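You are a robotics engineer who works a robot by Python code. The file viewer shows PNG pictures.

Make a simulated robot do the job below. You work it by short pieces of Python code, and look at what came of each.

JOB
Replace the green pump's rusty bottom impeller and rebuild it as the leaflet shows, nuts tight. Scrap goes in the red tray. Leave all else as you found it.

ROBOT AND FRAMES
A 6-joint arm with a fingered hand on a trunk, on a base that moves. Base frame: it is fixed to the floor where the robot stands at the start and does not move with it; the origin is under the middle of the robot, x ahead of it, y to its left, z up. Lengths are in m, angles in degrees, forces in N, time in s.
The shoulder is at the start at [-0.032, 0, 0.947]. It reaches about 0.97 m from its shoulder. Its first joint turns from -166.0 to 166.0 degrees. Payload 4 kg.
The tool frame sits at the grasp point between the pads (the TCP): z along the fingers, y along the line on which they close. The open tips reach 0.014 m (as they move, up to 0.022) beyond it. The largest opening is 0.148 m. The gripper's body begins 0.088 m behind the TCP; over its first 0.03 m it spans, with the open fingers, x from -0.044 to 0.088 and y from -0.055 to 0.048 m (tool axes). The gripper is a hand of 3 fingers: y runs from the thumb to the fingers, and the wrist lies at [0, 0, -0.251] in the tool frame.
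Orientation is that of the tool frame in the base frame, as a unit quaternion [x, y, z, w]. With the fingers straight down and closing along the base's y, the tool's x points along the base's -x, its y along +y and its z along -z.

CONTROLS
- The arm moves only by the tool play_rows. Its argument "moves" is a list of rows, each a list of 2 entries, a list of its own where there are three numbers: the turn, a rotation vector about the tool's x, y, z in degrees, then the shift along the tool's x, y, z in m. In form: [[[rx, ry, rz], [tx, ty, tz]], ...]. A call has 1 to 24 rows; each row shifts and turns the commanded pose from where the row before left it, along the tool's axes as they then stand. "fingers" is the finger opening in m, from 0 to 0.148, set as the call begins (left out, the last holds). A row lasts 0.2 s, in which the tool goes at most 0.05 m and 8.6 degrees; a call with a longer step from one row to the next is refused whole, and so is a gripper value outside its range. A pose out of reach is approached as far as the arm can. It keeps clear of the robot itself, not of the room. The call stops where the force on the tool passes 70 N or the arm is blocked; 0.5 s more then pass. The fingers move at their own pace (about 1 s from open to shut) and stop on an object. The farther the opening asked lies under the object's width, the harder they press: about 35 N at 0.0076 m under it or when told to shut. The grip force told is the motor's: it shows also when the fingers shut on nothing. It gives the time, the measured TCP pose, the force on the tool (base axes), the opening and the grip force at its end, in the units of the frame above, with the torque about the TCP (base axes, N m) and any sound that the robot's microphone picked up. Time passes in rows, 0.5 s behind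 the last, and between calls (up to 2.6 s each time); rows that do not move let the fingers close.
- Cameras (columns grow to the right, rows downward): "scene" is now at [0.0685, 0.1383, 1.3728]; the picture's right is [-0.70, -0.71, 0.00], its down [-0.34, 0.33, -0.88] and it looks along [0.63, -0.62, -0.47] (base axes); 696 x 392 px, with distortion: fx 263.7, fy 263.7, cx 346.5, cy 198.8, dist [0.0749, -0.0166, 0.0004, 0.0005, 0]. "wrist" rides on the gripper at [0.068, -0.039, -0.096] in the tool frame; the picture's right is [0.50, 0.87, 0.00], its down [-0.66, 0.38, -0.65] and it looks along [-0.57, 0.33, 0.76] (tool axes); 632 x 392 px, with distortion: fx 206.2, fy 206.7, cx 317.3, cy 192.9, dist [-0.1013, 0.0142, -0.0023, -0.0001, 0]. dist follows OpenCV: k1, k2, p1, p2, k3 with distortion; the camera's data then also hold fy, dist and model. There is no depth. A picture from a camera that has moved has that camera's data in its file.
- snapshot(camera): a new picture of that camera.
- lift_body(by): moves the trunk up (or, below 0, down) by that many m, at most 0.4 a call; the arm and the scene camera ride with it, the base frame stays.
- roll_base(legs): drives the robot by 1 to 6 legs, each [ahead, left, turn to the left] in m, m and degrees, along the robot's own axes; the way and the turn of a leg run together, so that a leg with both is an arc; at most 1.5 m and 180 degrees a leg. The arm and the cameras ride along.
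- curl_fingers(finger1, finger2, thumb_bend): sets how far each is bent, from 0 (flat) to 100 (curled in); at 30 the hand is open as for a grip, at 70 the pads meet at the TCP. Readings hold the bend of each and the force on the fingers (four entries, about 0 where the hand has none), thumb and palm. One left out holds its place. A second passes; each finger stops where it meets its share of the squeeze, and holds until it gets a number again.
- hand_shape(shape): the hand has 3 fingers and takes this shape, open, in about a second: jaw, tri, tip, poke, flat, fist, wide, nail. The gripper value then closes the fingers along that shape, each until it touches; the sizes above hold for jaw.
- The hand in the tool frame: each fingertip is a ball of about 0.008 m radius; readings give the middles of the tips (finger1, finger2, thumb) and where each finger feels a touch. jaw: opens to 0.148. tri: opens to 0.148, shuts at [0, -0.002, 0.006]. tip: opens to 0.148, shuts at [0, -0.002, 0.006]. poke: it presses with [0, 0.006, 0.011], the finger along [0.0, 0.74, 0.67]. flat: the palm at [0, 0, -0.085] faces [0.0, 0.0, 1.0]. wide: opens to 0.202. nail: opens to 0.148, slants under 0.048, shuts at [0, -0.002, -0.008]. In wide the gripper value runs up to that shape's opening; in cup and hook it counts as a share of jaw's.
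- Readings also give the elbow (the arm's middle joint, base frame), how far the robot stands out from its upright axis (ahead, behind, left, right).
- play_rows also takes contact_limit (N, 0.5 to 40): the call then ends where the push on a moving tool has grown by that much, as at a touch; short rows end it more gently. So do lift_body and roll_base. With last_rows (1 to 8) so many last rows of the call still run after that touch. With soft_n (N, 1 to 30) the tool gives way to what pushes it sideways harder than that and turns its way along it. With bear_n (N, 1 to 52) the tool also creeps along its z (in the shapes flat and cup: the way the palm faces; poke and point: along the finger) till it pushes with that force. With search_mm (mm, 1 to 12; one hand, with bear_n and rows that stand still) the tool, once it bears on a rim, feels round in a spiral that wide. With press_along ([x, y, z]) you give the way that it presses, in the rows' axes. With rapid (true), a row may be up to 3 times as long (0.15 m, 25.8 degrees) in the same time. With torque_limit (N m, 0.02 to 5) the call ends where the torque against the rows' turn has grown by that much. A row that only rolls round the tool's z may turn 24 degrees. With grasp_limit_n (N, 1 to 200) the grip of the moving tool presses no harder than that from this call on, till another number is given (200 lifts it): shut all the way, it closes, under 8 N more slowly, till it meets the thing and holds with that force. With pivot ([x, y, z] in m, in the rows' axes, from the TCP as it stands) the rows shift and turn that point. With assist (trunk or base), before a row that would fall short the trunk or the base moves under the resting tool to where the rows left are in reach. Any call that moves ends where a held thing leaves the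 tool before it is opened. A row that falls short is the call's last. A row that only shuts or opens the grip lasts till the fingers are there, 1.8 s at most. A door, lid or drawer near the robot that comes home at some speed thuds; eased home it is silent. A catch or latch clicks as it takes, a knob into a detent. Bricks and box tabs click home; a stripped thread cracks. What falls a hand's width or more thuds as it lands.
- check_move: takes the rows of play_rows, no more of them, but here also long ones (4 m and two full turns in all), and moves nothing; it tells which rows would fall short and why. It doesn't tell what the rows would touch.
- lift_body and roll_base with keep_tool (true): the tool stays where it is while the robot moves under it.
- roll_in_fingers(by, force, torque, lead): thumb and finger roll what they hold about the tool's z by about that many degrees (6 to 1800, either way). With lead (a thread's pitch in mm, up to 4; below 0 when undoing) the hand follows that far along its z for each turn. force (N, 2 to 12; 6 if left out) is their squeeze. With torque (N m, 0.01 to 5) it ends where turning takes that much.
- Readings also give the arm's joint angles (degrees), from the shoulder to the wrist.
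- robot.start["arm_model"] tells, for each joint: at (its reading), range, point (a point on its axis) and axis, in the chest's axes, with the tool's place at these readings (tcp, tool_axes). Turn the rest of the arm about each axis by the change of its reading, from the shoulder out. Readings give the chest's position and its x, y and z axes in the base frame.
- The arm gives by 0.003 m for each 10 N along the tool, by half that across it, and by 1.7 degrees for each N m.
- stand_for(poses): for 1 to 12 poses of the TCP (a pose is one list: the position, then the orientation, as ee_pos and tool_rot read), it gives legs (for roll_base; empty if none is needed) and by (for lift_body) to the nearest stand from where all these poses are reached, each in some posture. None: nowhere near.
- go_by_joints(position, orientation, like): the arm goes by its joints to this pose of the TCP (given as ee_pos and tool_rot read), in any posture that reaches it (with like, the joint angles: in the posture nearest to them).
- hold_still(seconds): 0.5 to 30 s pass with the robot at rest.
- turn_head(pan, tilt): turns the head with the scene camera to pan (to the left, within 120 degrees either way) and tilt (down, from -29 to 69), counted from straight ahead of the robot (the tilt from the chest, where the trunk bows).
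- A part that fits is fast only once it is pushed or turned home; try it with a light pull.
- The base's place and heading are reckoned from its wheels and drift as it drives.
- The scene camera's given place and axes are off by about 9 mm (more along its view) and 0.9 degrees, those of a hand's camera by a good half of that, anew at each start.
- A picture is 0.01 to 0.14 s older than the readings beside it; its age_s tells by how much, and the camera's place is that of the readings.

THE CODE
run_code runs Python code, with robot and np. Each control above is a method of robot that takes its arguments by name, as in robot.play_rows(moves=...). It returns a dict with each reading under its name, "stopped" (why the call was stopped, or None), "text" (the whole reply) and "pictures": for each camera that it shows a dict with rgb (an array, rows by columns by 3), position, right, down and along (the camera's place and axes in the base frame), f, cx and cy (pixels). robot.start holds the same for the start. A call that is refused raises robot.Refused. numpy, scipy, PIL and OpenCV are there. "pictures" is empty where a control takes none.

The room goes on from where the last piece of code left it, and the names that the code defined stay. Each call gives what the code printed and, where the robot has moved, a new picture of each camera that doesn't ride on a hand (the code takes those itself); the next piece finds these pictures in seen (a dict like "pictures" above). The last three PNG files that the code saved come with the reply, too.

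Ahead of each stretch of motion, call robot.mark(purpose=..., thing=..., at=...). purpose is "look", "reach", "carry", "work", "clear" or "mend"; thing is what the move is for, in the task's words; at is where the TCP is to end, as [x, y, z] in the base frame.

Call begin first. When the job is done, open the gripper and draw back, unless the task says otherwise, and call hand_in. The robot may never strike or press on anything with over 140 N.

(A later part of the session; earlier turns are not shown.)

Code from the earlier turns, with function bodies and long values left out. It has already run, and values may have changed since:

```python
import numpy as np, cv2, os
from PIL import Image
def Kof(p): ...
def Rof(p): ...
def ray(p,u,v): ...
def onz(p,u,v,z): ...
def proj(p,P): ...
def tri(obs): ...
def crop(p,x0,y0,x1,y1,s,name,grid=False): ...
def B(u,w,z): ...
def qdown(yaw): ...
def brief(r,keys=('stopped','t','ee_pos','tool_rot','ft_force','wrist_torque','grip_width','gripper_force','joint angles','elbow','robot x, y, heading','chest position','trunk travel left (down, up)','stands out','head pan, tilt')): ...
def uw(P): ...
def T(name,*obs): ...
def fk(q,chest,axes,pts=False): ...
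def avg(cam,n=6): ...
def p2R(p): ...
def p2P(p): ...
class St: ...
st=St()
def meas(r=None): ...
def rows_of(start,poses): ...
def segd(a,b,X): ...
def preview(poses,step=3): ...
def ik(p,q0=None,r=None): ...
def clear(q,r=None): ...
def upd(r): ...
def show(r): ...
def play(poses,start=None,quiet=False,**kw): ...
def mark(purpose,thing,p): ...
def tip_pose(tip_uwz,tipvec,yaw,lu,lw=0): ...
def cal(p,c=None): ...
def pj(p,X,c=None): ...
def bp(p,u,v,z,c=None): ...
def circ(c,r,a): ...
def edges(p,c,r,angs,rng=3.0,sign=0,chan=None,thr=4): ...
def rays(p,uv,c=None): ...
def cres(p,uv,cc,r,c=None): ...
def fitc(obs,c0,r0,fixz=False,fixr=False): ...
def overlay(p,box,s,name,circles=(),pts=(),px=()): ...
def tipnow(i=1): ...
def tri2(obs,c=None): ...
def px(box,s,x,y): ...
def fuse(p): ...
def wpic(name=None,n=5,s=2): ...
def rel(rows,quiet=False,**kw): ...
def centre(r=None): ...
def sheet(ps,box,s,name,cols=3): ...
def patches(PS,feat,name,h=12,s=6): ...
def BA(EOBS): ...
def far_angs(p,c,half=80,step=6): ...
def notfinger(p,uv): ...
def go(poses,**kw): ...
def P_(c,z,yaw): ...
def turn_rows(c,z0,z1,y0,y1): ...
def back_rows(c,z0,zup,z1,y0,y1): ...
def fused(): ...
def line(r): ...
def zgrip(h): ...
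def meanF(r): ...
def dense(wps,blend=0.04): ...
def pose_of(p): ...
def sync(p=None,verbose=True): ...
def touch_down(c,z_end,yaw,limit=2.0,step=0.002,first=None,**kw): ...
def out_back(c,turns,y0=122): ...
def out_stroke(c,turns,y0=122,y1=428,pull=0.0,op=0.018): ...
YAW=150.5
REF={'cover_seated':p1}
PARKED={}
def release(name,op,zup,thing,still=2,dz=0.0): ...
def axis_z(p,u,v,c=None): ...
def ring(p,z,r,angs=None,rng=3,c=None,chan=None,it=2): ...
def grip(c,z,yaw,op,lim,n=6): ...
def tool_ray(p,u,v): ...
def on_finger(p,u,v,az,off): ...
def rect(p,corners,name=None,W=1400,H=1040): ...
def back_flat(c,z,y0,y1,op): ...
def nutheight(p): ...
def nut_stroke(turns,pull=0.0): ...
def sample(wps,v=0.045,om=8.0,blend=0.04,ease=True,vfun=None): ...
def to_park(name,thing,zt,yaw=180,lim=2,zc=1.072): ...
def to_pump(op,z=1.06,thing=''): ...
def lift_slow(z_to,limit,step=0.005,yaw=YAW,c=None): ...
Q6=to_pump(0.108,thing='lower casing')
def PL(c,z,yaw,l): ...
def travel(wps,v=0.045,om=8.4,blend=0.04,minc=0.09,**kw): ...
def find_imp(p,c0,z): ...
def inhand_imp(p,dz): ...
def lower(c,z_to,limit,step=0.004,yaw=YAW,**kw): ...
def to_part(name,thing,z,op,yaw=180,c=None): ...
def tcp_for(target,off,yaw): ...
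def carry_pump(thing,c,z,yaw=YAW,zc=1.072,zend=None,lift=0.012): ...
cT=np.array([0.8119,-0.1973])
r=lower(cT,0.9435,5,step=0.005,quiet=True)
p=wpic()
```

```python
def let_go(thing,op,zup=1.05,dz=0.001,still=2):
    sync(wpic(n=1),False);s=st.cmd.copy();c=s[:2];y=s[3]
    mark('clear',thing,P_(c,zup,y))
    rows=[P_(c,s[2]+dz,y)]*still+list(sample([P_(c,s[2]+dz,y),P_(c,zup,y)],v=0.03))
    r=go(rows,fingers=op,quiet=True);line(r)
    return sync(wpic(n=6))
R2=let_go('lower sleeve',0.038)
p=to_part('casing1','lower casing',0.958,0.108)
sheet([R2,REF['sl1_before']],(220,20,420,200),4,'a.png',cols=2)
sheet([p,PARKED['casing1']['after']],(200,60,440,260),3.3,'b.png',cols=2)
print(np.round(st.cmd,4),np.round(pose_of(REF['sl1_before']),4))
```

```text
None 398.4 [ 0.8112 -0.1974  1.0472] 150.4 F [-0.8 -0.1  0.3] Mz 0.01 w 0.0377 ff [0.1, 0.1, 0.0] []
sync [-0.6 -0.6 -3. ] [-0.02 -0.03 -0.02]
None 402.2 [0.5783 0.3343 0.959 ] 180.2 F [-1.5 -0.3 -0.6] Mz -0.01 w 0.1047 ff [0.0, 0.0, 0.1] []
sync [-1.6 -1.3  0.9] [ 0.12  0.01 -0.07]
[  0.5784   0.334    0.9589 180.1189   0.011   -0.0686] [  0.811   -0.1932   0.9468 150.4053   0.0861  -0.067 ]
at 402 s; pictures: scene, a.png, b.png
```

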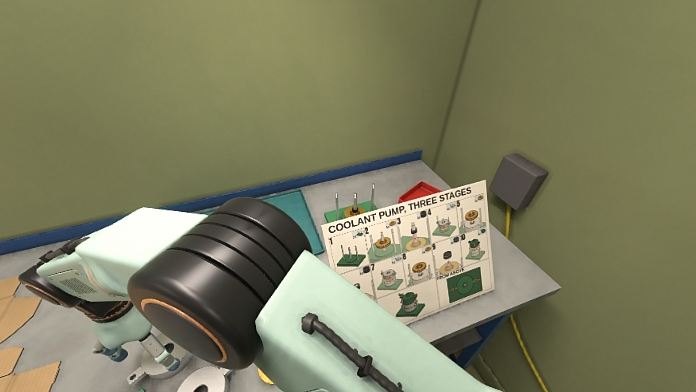

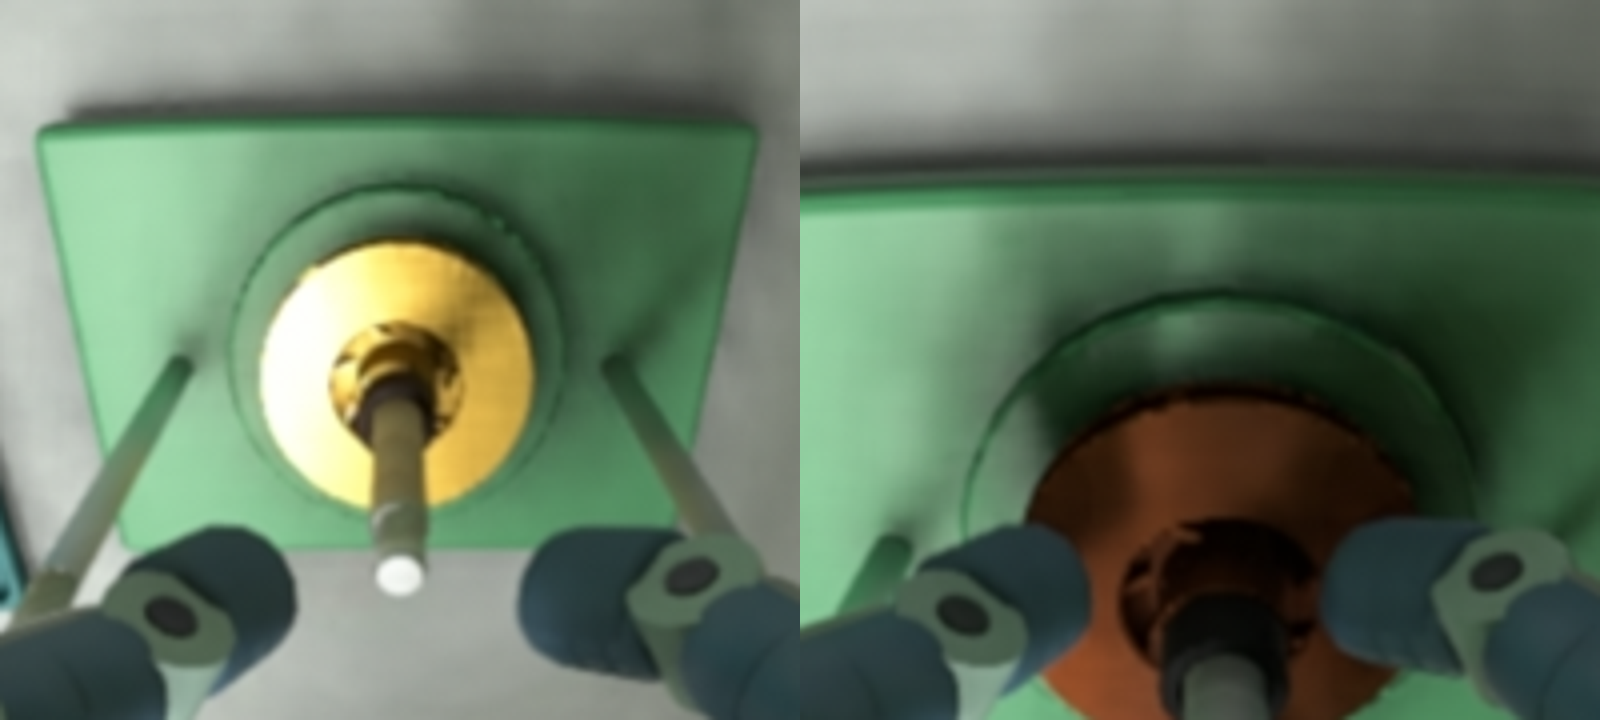

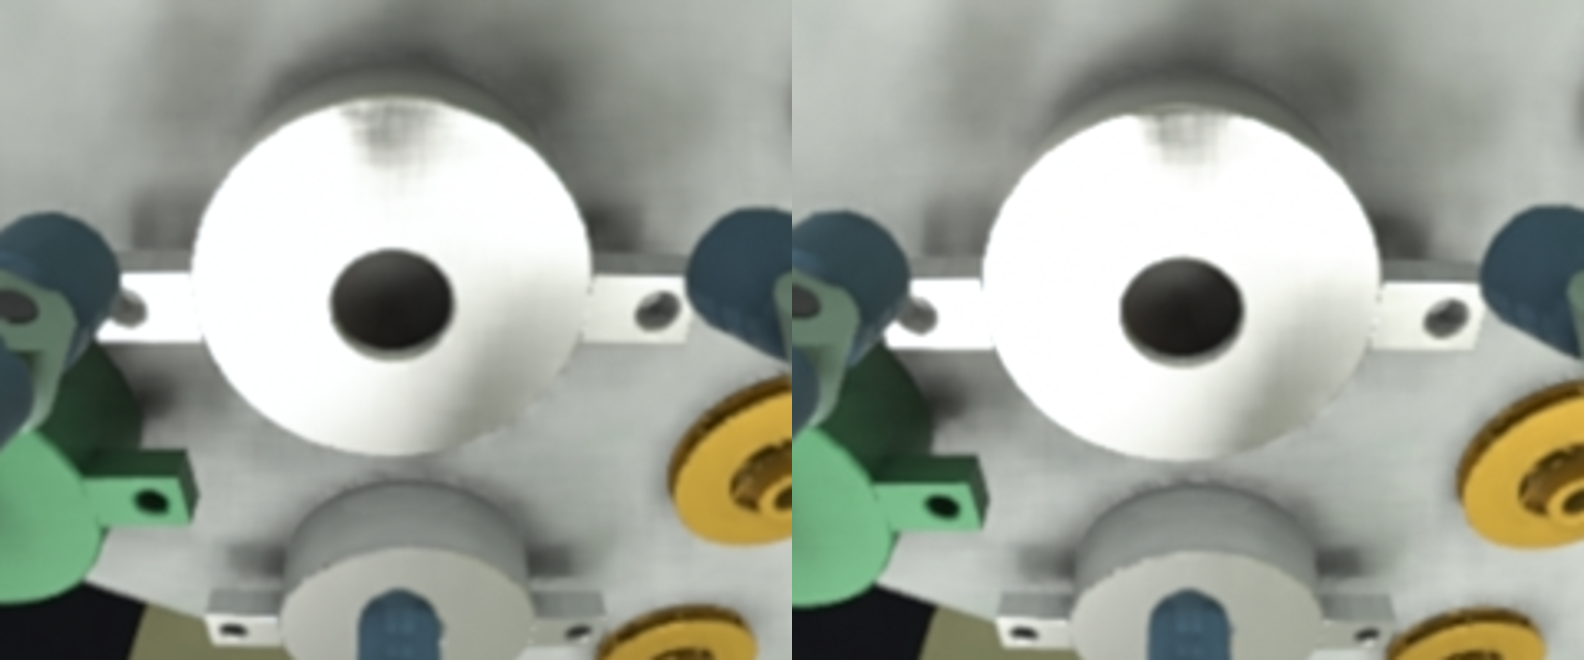

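```python
c=np.array([0.5799,0.3352]);y=179.8
mark('reach','lower casing',P_(c,0.9047,y))
r=go(list(sample([st.cmd,P_(c,0.94,y),P_(c,0.9047,y)],v=0.02,blend=0.005)),quiet=True);line(r)
p1=sync(wpic())
r=grip(c,0.9047,y,0.075,30,n=5)
p2=wpic()
sheet([p2,PARKED['casing1']['pic']],(190,90,450,290),3,'a.png',cols=2)
print(np.round(pose_of(p2),4))
```

```text
None 403.4 [0.581  0.3355 0.9025] 180.2 F [-0.2  0.2 -0.3] Mz -0.02 w 0.1047 ff [0.0, 0.0, 0.1] []
sync [ 0.9  0.5 -2.1] [ 0.28 -0.06 -0.02]
stop: None t 404.5 pose [0.5795 0.334  0.9044] [179.6  -0.    0. ] F [ 0.4 -0.8 -0.3] M [ 0.01 -0.02  0.03] w 0.0837 gf 30.1 bend [48.0, 47.0, 47.0] ff [24.1, 24.6, 0.0, 0.0, 23.8, 0.0] q [-48.0, 52.1, 0.0, 70.1, -5.4, 53.9, 140.8]
    mean force: [-0.21, -0.06, -0.12] | touch: [[0.0388, 0.0222, 0.0058], [-0.0399, 0.0229, 0.0059], [-0.0005, -0.0463, 0.0061]] | joints allow a turn about the tool's z of: [30.0, -310.0]
   tips [[0.0433, 0.0248, 0.0058], [-0.0437, 0.0258, 0.0066], [0.0003, -0.0501, 0.0064]] (array([-0.0005,  0.0001]), 0.050252355938096314) [-0.1739 -0.1321 -0.12  ]
[  0.5806   0.3344   0.9048 179.5953   0.0005   0.018 ]
at 405 s; pictures: scene, a.png
```

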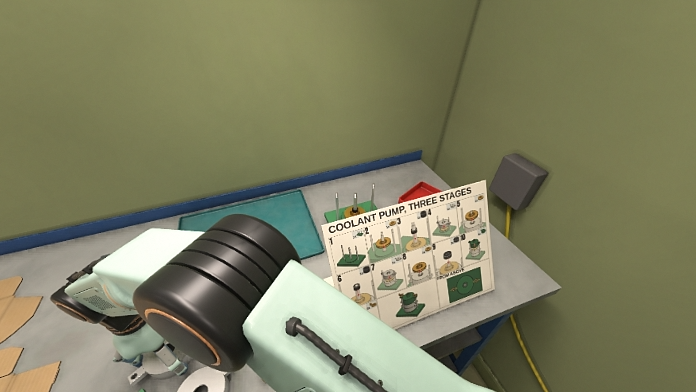

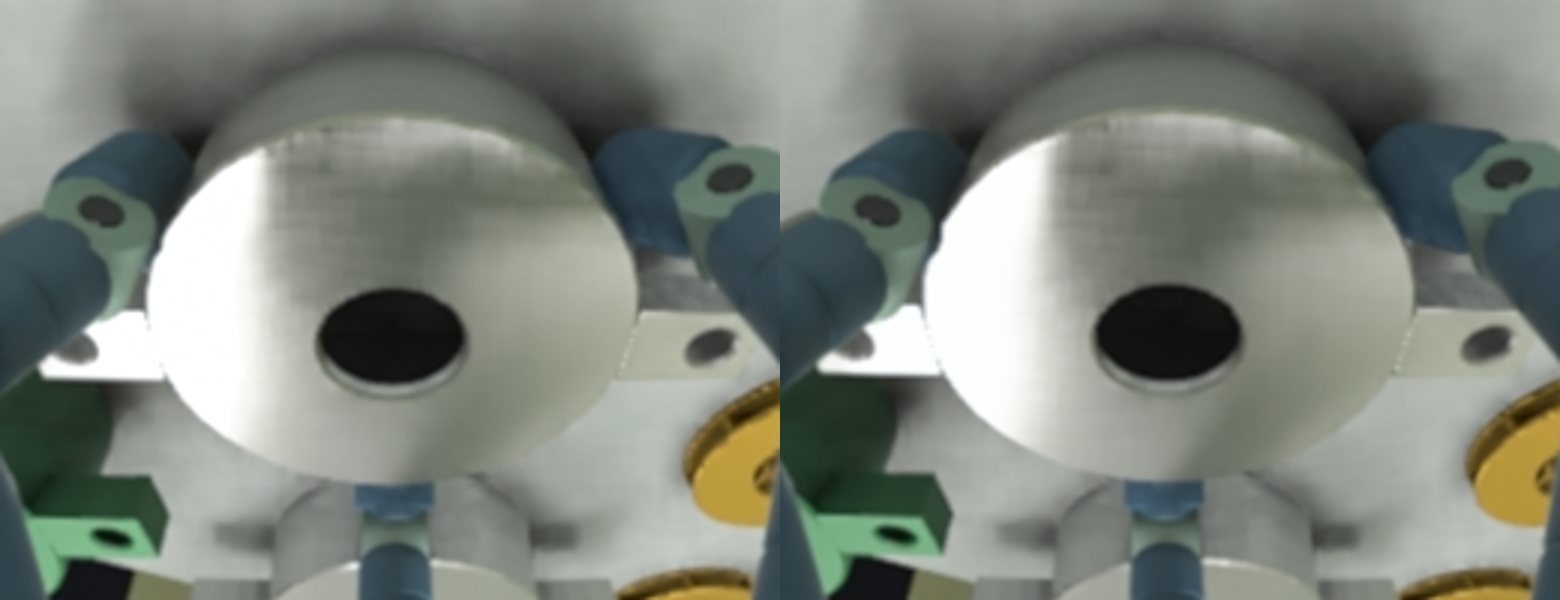

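```python
cT=np.array([0.8116,-0.1960])
p=carry_pump('lower casing',cT,1.046,yaw=150.7,zc=1.085,zend=0.935)
print(np.round(st.cmd,4),centre(),st.r['fingertips'])
sheet([p,REF['casing1_up']],(180,110,460,260),5.5,'a.png',cols=1)
```

```text
None 409.0 [ 0.8093 -0.196   1.0463] 150.6 F [-0.  -0.8 -5.2] Mz 0.0 w 0.0838 ff [23.5, 25.6, 25.2] []
sync [-2.7  0.2  0.3] [-0.09  0.11  0.15]
[  0.8089  -0.1958   1.0463 150.6077   0.1119   0.1503] (array([-0.0014, -0.0005]), 0.04960436780256105) [[0.0419, 0.0237, 0.0058], [-0.0438, 0.0252, 0.0059], [0.0003, -0.0501, 0.0064]]
at 409 s; pictures: scene, a.png
```

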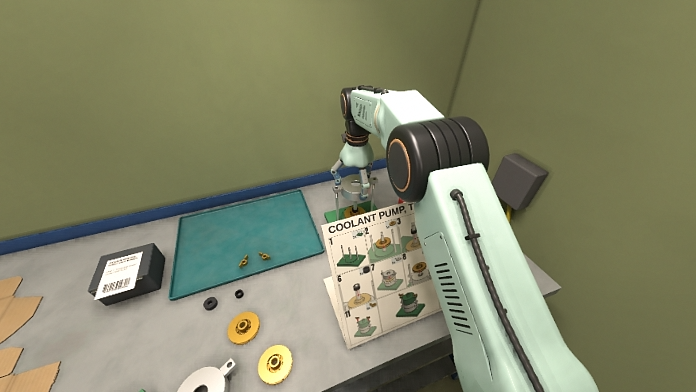

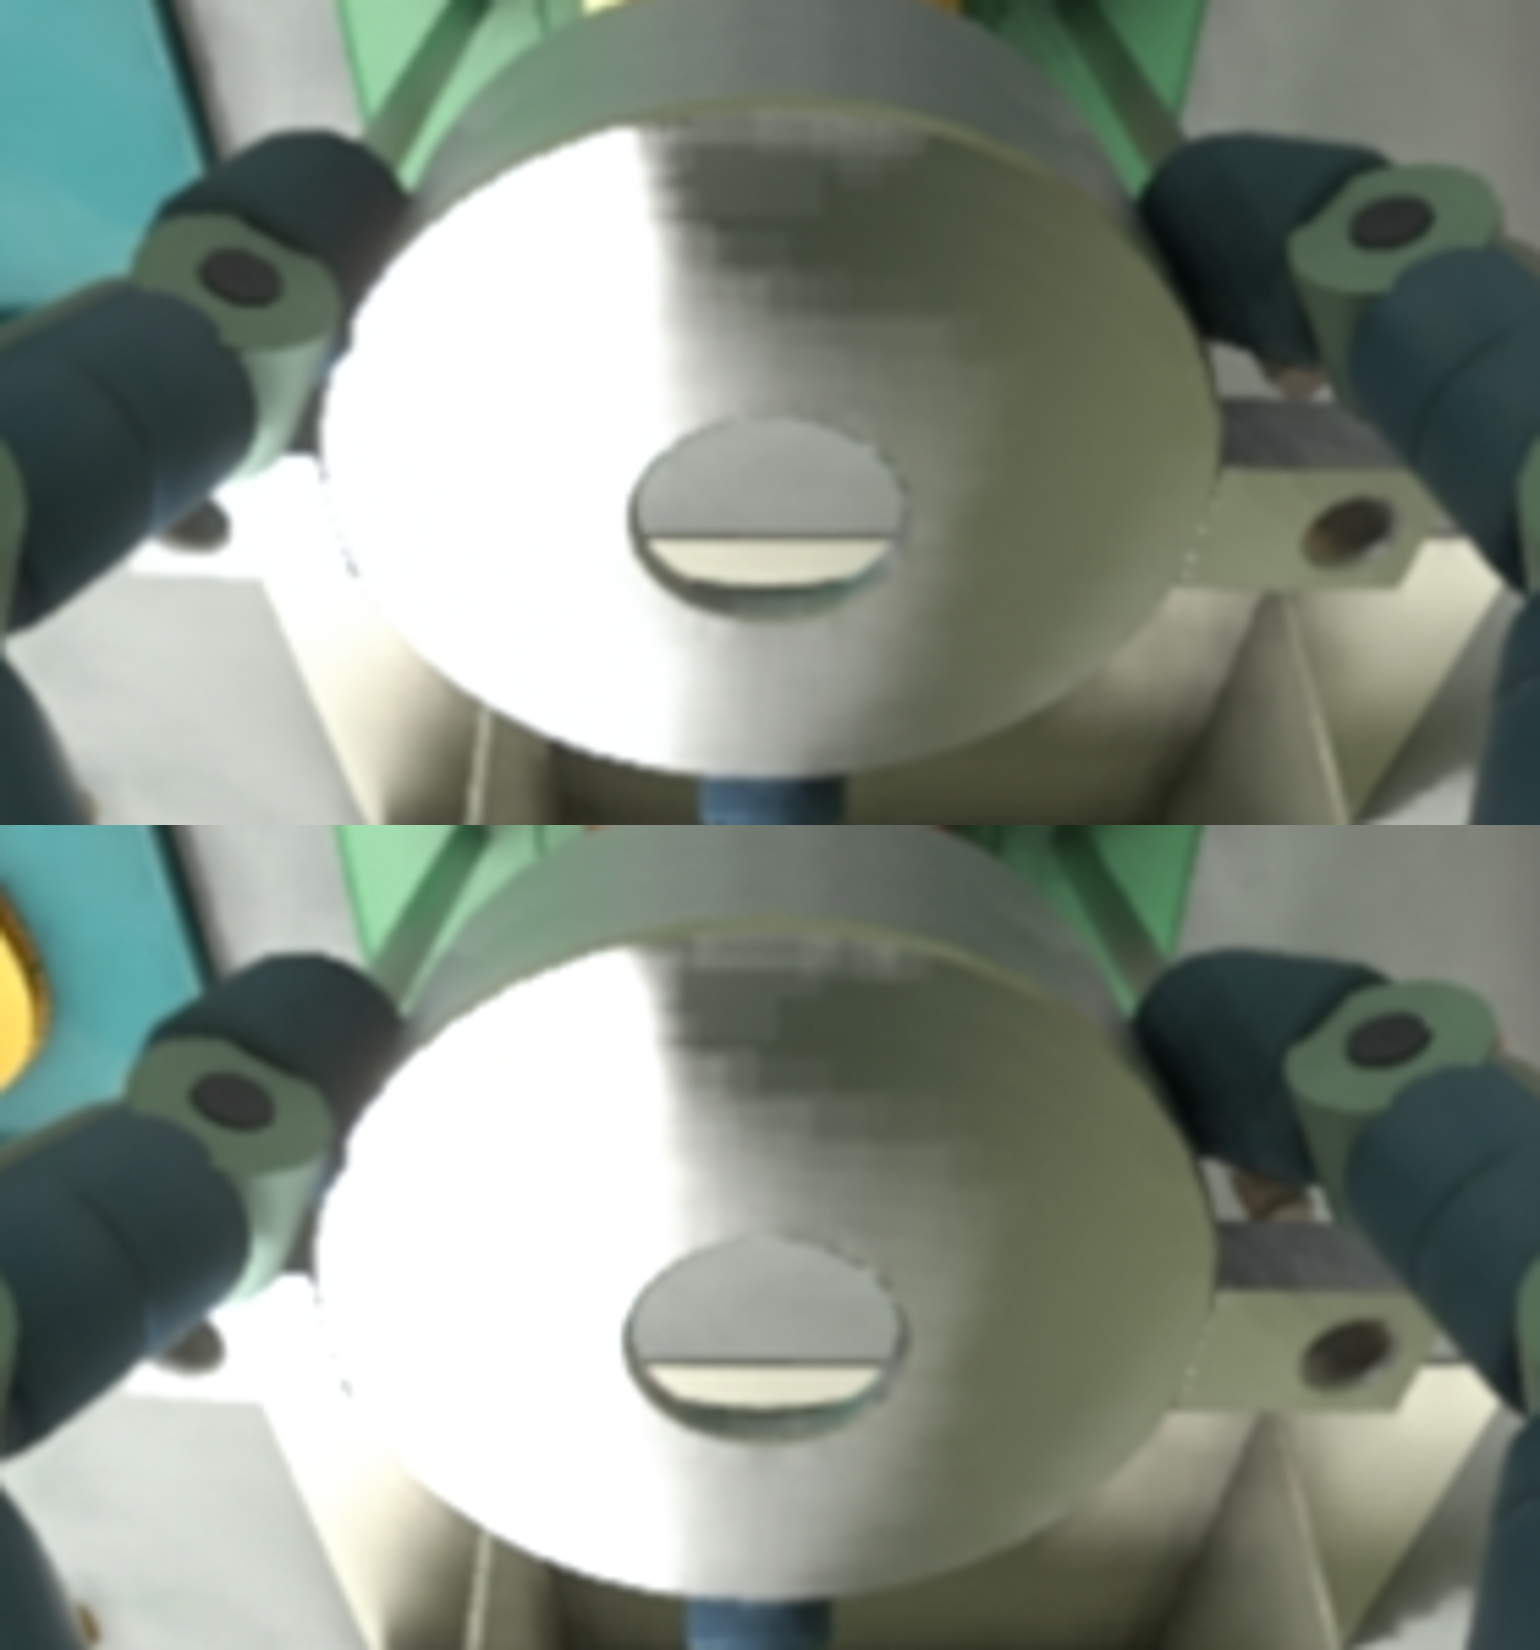

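```python
cT=np.array([0.8121,-0.1961]);y=150.7
mark('carry','lower casing',P_(cT,0.935,y))
r=go([P_(cT,1.0445,y),P_(cT,1.042,y)]+[P_(cT,z,y) for z in np.arange(1.039,1.0205,-0.003)],contact_limit=5,quiet=True);line(r)
p=wpic();print(np.round(pose_of(p),4))
sheet([p,REF['casing1_flush']],(180,110,460,260),5.5,'a.png',cols=1)
```

```text
None 411.1 [ 0.8129 -0.1967  1.0221] 150.6 F [-0.2 -0.2 -3.9] Mz 0.02 w 0.0838 ff [24.5, 24.7, 24.5] []
[  0.8127  -0.1967   1.0216 150.603    0.1313   0.1057]
at 411 s; pictures: scene, a.png
```

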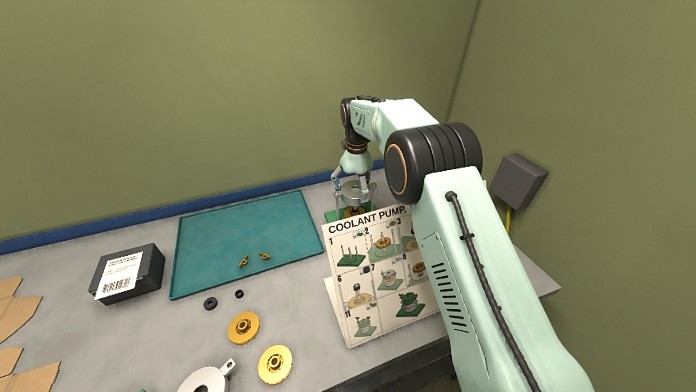

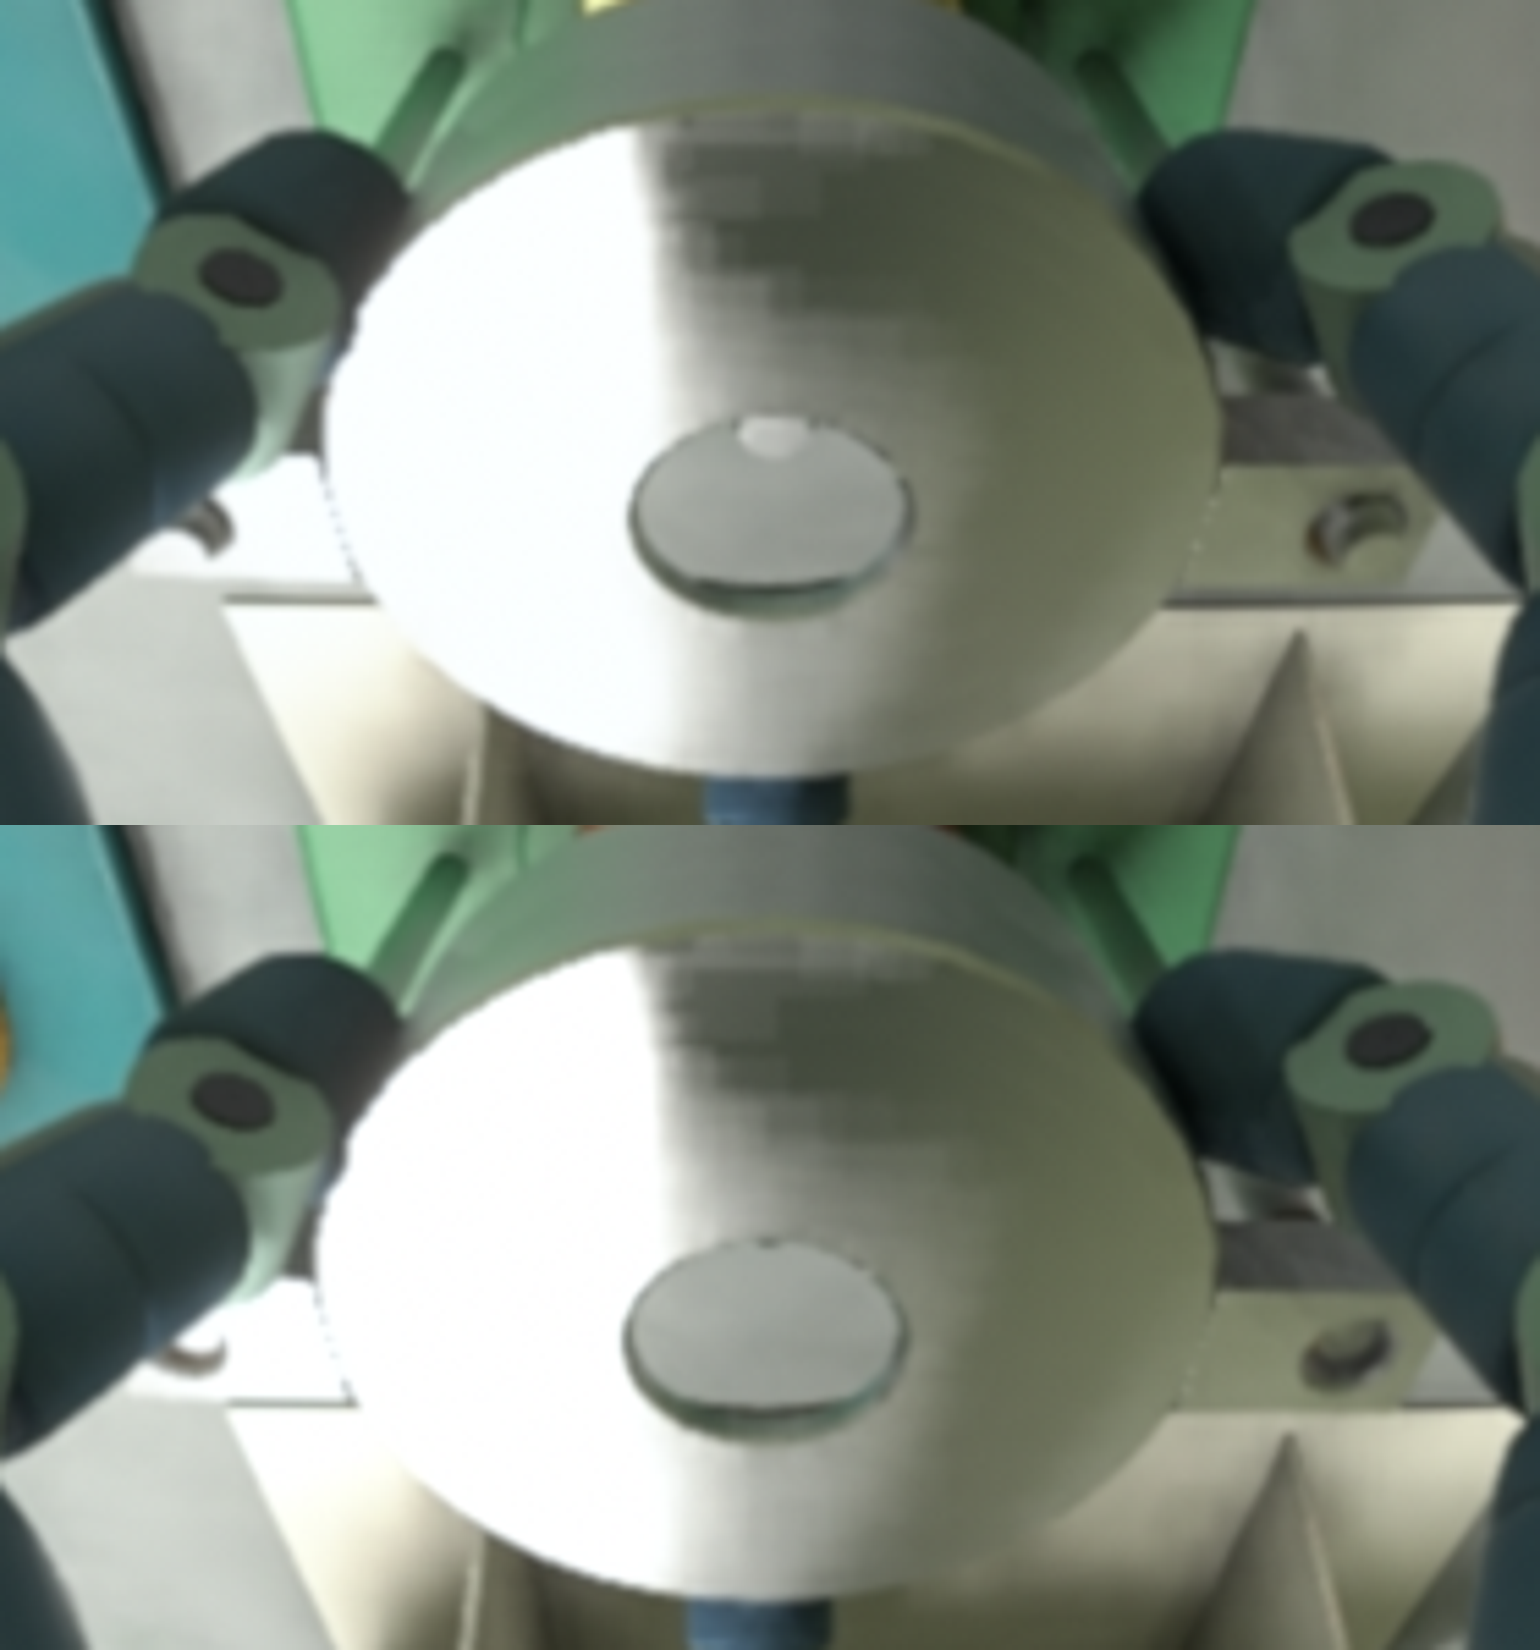

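```python
cT=np.array([0.8115,-0.1957])
r=lower(cT,0.9315,11,step=0.005,yaw=150.7,quiet=True);line(r)
p=wpic();print(np.round(pose_of(p),4))
sheet([p,REF['casing1_seated']],(170,70,470,290),2.6,'a.png',cols=2)
```

```text
None 415.0 [ 0.8127 -0.1963  0.9356] 150.7 F [-0.5  0.2  1.8] Mz 0.09 w 0.0838 ff [24.0, 26.4, 25.2] []
[  0.8121  -0.1968   0.9354 150.7506   0.1618  -0.1799]
at 415 s; pictures: scene, a.png
```

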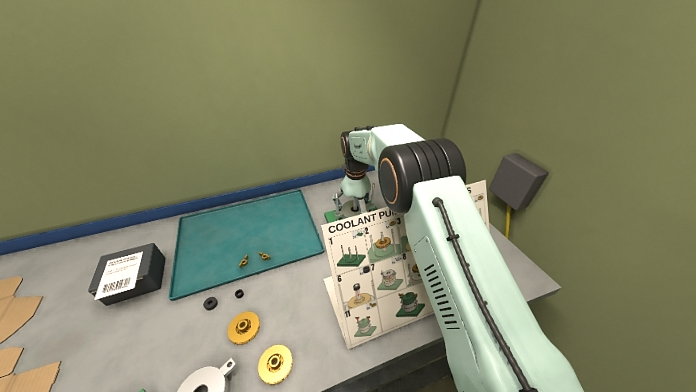

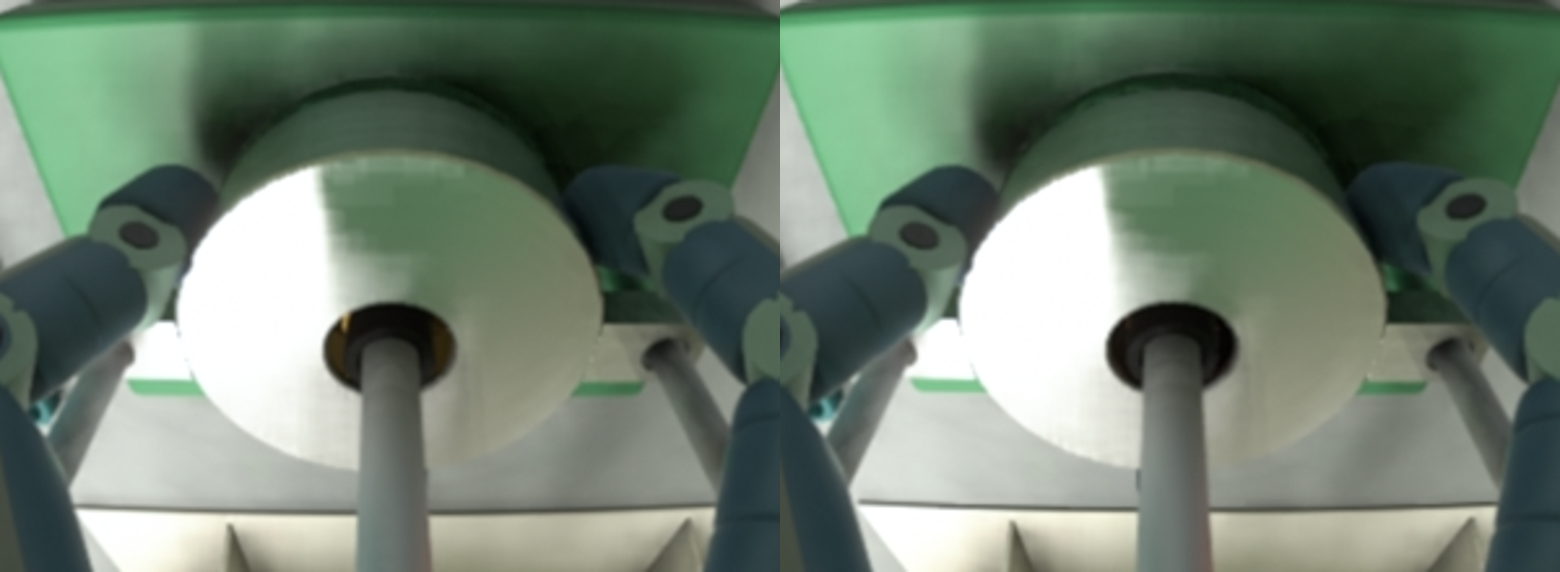

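```python
p=wpic(n=10);q=REF['casing1_seated']
def flick(p,q,box,s,name):
    a=np.array(Image.fromarray(p['rgb']).convert('L'));b=np.array(Image.fromarray(q['rgb']).convert('L'))
    crop({'rgb':np.dstack([a,b,b])},*box,s,name)
flick(p,q,(140,50,500,300),4.2,'a.png')
sheet([p,q],(270,85,370,145),8,'b.png',cols=2)
```

```text
at 415 s; pictures: a.png, b.png
```

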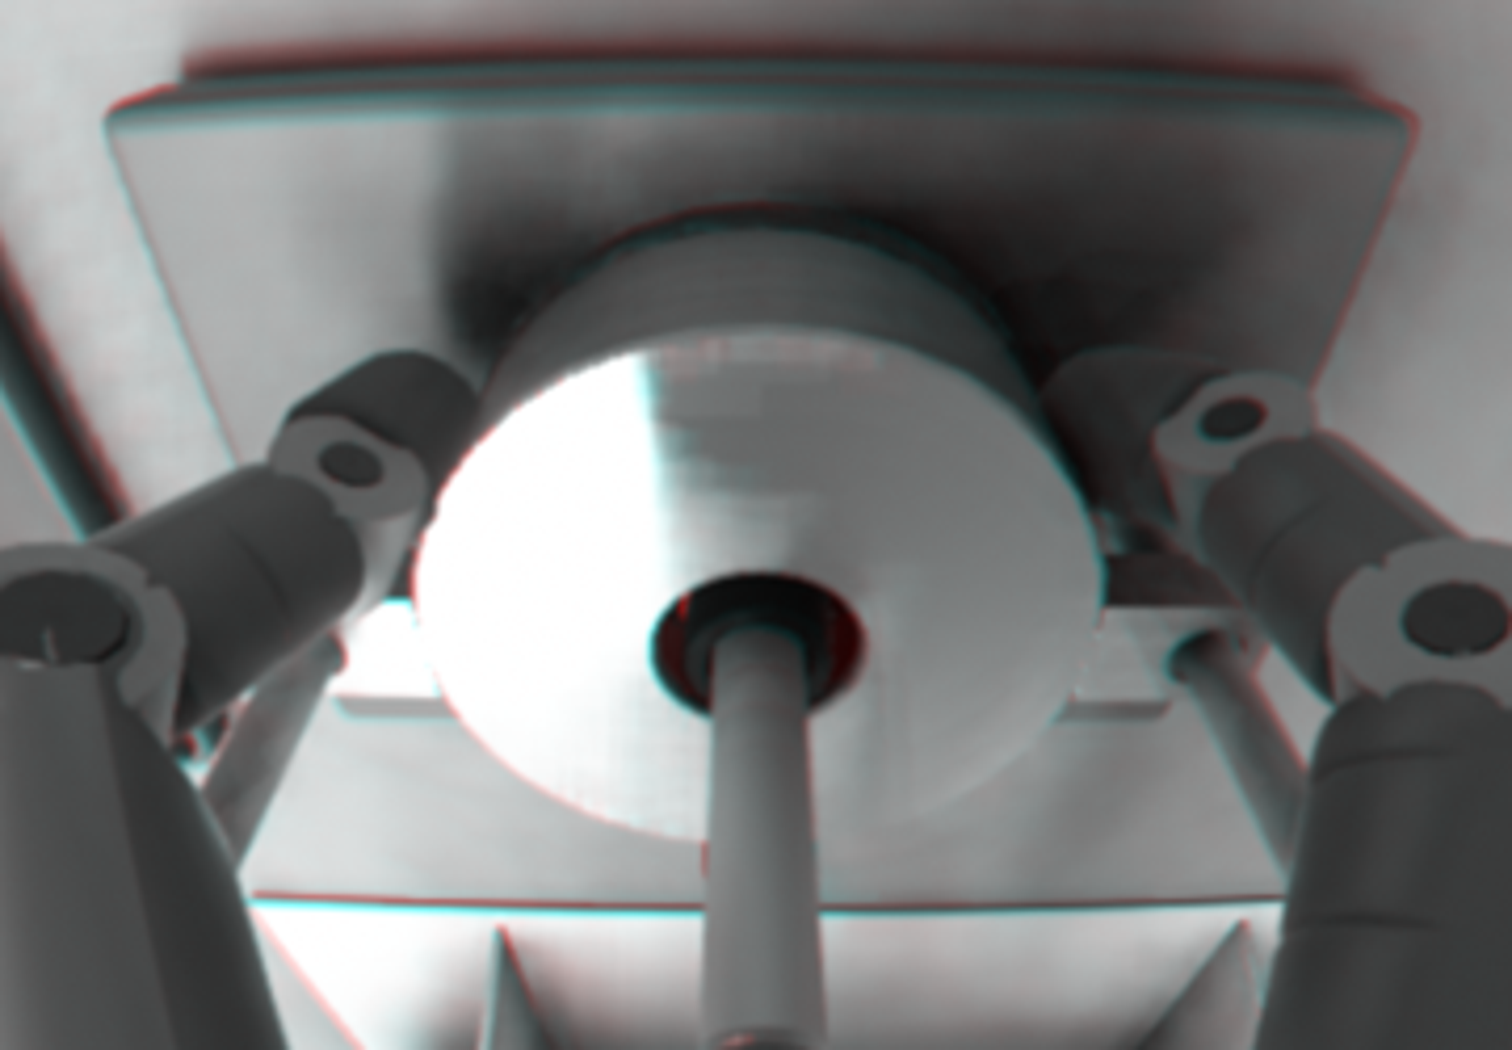

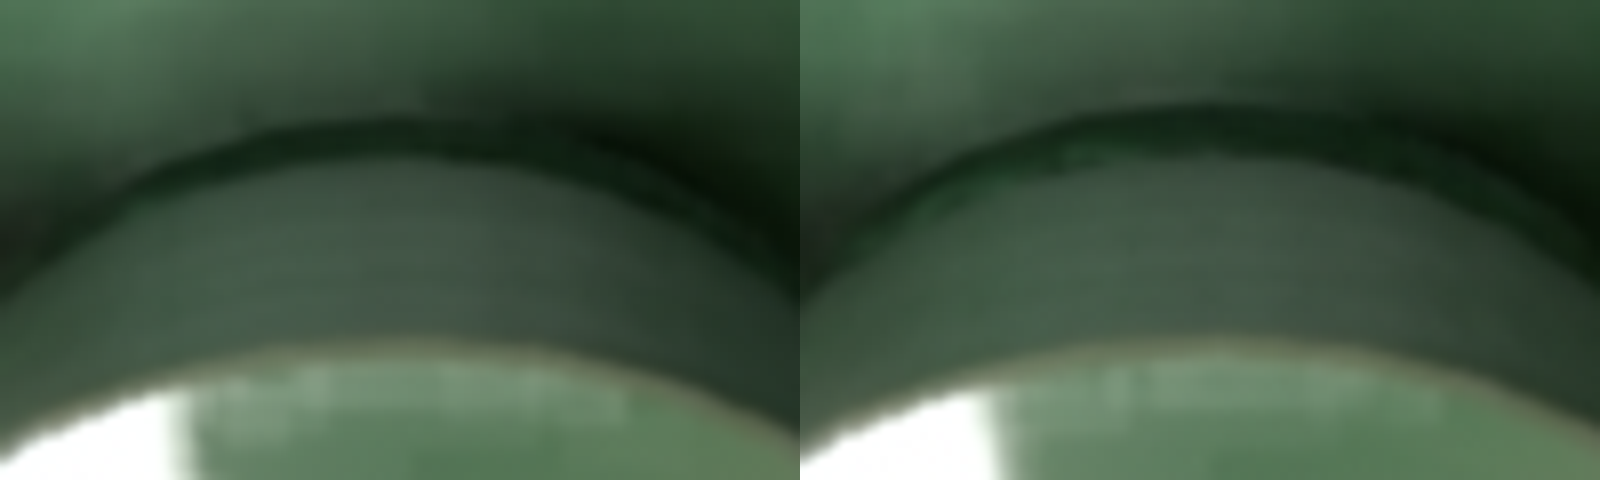

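```python
R3=let_go('lower casing',0.106,zup=1.058,dz=0.0005)
p=to_part('imp2','middle impeller',0.935,0.086)
sheet([R3,Q6 if 'Q6' in globals() else R3],(200,20,440,220),3.3,'a.png',cols=2)
x,er,e=find_imp(p,PARKED['imp2']['pose'][:2],0.892);print(np.round(x,4),er,len(e))
x2,er,e2=find_imp(PARKED['imp2']['after'],PARKED['imp2']['pose'][:2],0.892);print(np.round(x2,4),er,len(e2))
overlay(p,(220,70,420,240),4,'b.png',circles=[(x[:3],0.0354)],px=[e])
print(np.round(st.cmd,4))
```

```text
None 417.8 [ 0.8133 -0.1953  1.0539] 150.7 F [-0.1  0.1  0.3] Mz -0.02 w 0.1059 ff [0.0, 0.1, 0.1] []
sync [ 0.9  1.7 -4. ] [-0.04  0.04 -0.17]
None 421.3 [0.5798 0.1835 0.936 ] 179.7 F [0.  0.2 0.5] Mz -0.02 w 0.0849 ff [0.0, 0.1, 0.1] []
sync [-0.1 -0.8  1.4] [-0.28  0.08  0.2 ]
[0.5791 0.1861 0.8914 0.0354] 0.06517833941154655 60
[0.5802 0.1865 0.8917 0.0354] 0.06931232053043052 60
[  0.5795   0.1835   0.9364 179.7249   0.0753   0.1968]
at 421 s; pictures: scene, a.png, b.png
```

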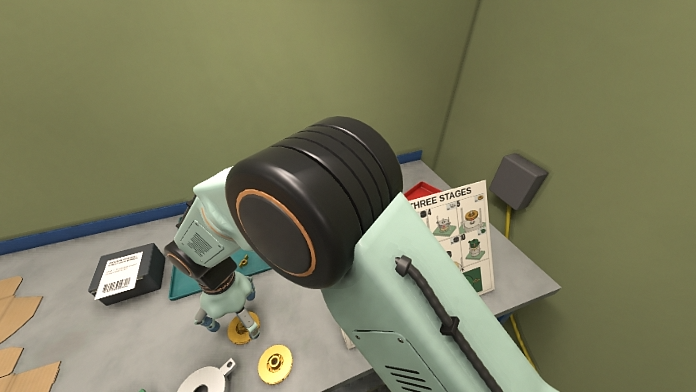

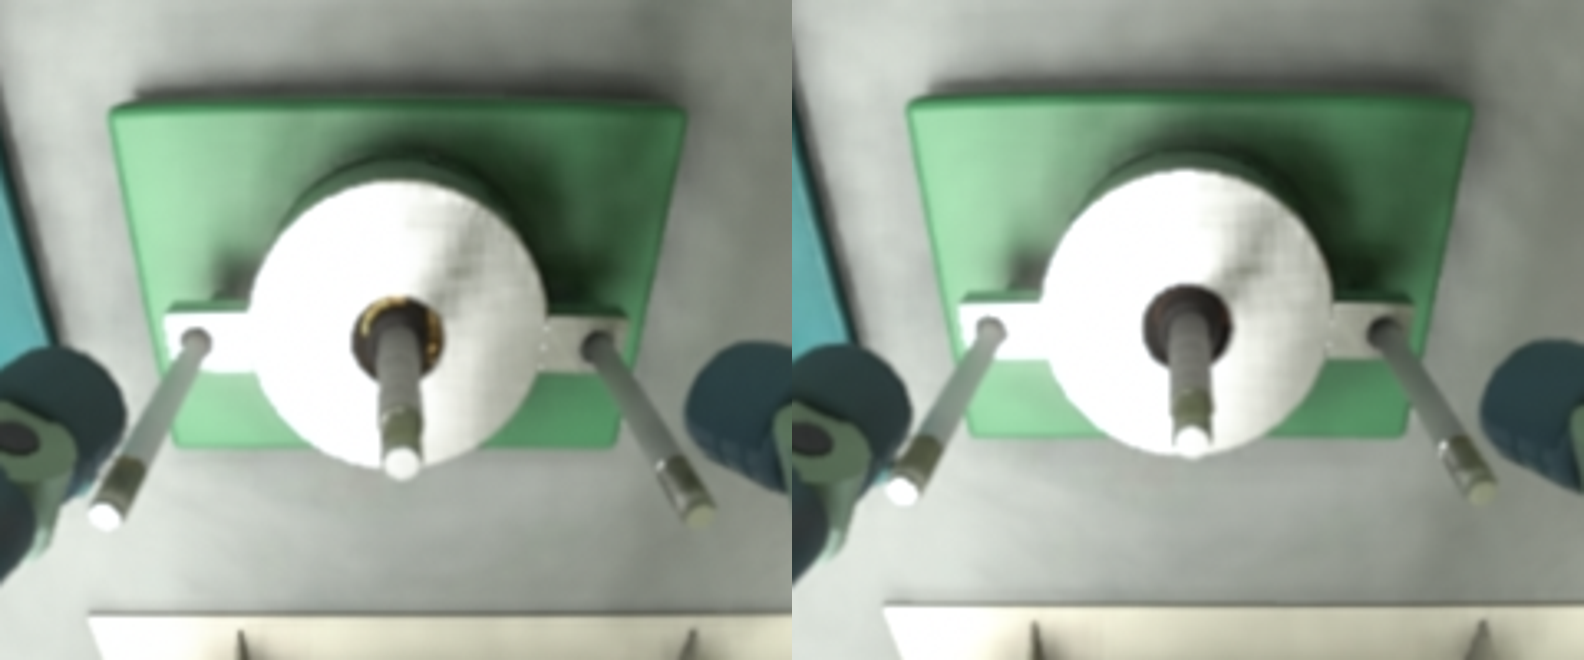

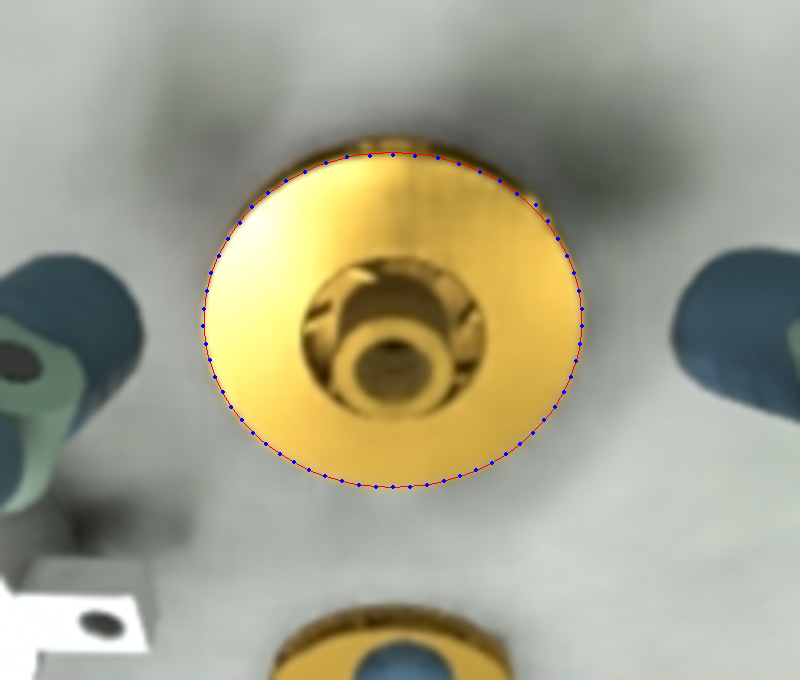

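```python
def pick_low(thing,c,y,z_open,z_grip,op,lim,z_fast=0.9035):
    mark('reach',thing,P_(c,z_grip,y))
    s=st.cmd
    r=go(list(sample([s,P_(c,(s[2]+z_fast)/2,y),P_(c,z_fast,y)],v=0.014,blend=0.003)),quiet=True);line(r)
    sync(wpic(n=1))
    r=touch_down(c,z_open,y,limit=2,quiet=True);line(r)
    r=grip(c,z_grip,y,op,lim,n=5)
    return wpic(n=8)
c=np.array([0.5795,0.1860])
p2=pick_low('middle impeller',c,180,0.8968,0.8960,0.058,15)
sheet([p2,PARKED['imp2']['pic']],(220,100,420,260),4,'a.png',cols=2)
print(np.round(pose_of(p2),4))
o,x,er,e=inhand_imp(p2,0.004);print(o,x,er,len(e))
```

```text
None 422.5 [0.5789 0.1863 0.9034] 180.3 F [0.1 0.9 0.5] Mz -0.02 w 0.0849 ff [0.0, 0.0, 0.1] []
sync [-0.6 -0.2  0.3] [ 0.31 -0.06 -0.16]
None 423.7 [0.5796 0.1854 0.8965] 179.9 F [0.1 1.1 0.5] Mz -0.01 w 0.0849 ff [0.0, 0.0, 0.0] []
stop: None t 425.3 pose [0.578  0.1858 0.8955] [179.9   0.2   0.4] F [ 0.  -0.3 -0.2] M [0.04 0.01 0.01] w 0.0668 gf 15.3 bend [53.0, 52.0, 52.0] ff [11.7, 12.0, 0.0, 0.1, 11.3, 0.0] q [-37.0, 39.3, 0.0, 97.7, -5.4, 38.2, 130.6]
    mean force: [-0.11, -0.12, 0.05] | touch: [[0.0307, 0.0182, 0.006], [-0.0311, 0.0177, 0.006], [-0.0017, -0.0352, 0.0056]] | joints allow a turn about the tool's z of: [40.0, -300.0]
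   tips [[0.0349, 0.0202, 0.0051], [-0.0353, 0.0202, 0.0047], [0.0004, -0.0398, 0.0052]] (array([-0.0002,  0.0005]), 0.040268220274336686) [-0.0589 -0.1517  0.05  ]
[  0.5784   0.1855   0.896  179.7833   0.1083   0.3255]
[-0.0001  0.      0.0056] [0.5784 0.1855 0.8904 0.0354] 0.1582277746652594 47
at 425 s; pictures: scene, a.png
```

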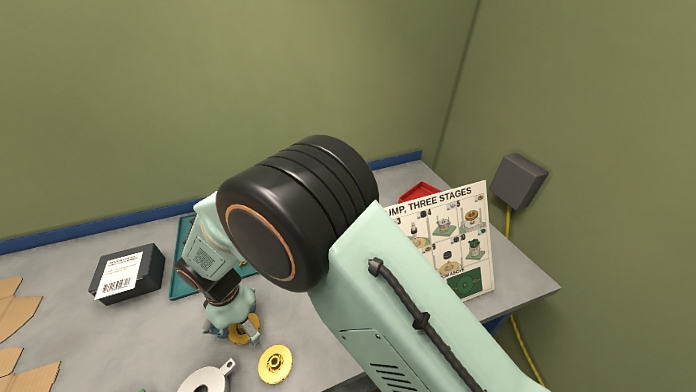

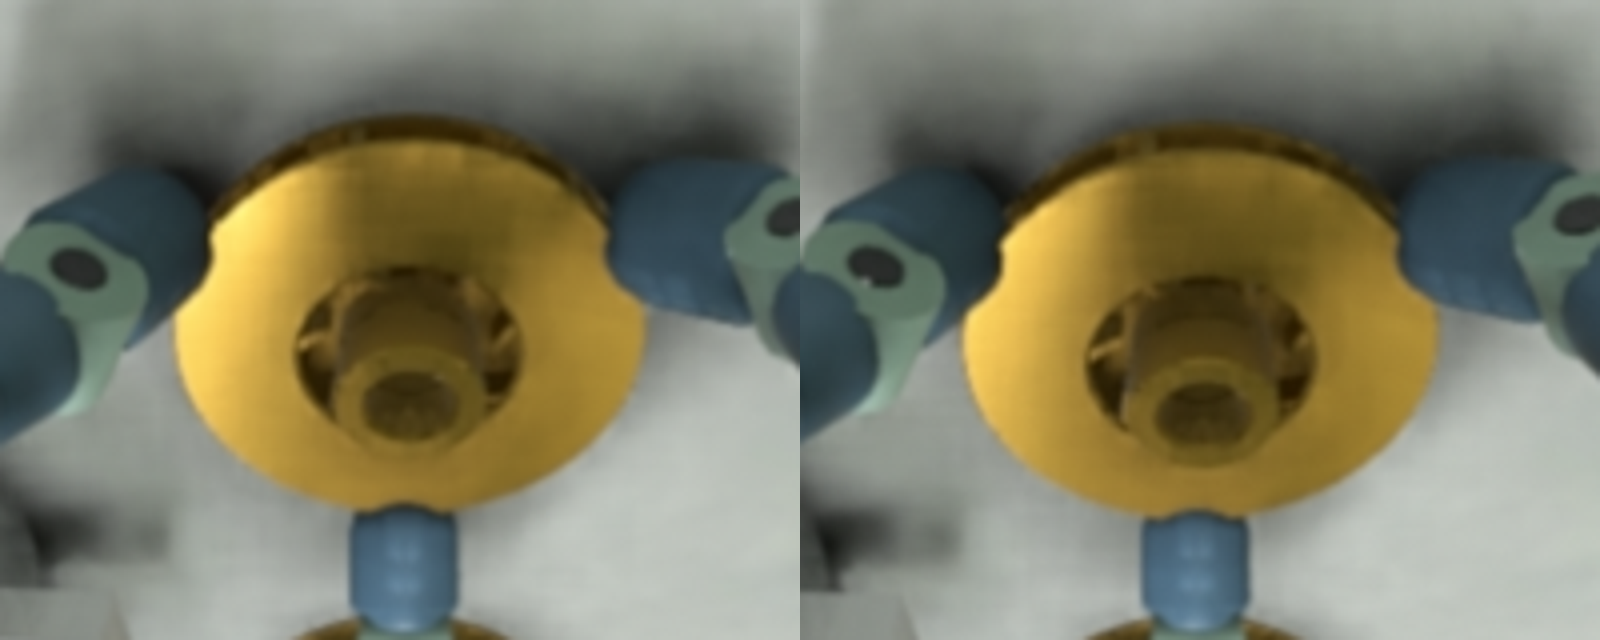

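```python
cT=np.array([0.8116,-0.1962])
p=carry_pump('middle impeller',cT,1.034,zend=0.958)
print(np.round(st.cmd,4),centre(),st.r['fingertips'])
o,x,er,e=inhand_imp(p,0.005);print(o,x,er,len(e))
o2,x2,er,e=inhand_imp(REF['imp2_up'],0.005);print(o2,x2,er,len(e))
o2,x2,er,e=inhand_imp(REF['imp2_seated'],0.005);print(o2,x2,er,len(e))
o2,x2,er,e=inhand_imp(REF['imp3_seated'],0.005);print(o2,x2,er,len(e))
sheet([p,REF['imp2_up']],(220,90,420,260),4,'a.png',cols=2)
```

```text
stopped in row 11: the held thing left the tool; the commanded pose is now the measured one 427.9 [0.7573 0.0525 1.0697] 160.3 F [ 0.2 -0.   0.2] Mz -0.01 w 0.057 ff [0.2, 0.0, 0.0] ['heard: thud']
sync [-54.3 248.5  35.9] [ 9.74 -0.28  0.59]
[  0.7573   0.0523   1.0699 160.2375  -0.277    0.5863] (array([0.0006, 0.0006]), 0.03697922072091624) [[0.0322, 0.0198, 0.0069], [-0.0319, 0.0182, 0.0055], [0.0002, -0.0364, 0.0058]]
[ 0.0042 -0.002   0.    ] [0.762  0.0527 1.0699 0.0354] 0.17363649336336884 12
[-0.0023 -0.0009  0.0048] [ 0.8102 -0.194   1.0299  0.0354] 0.33350047467956345 48
[ 0.0001 -0.0007  0.002 ] [ 0.8115 -0.1961  0.9543  0.0354] 0.21008005486082906 56
[-0.     -0.0008  0.0031] [ 0.8117 -0.1957  0.9864  0.0354] 0.3006679960450044 52
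at 428 s; pictures: scene, a.png
```

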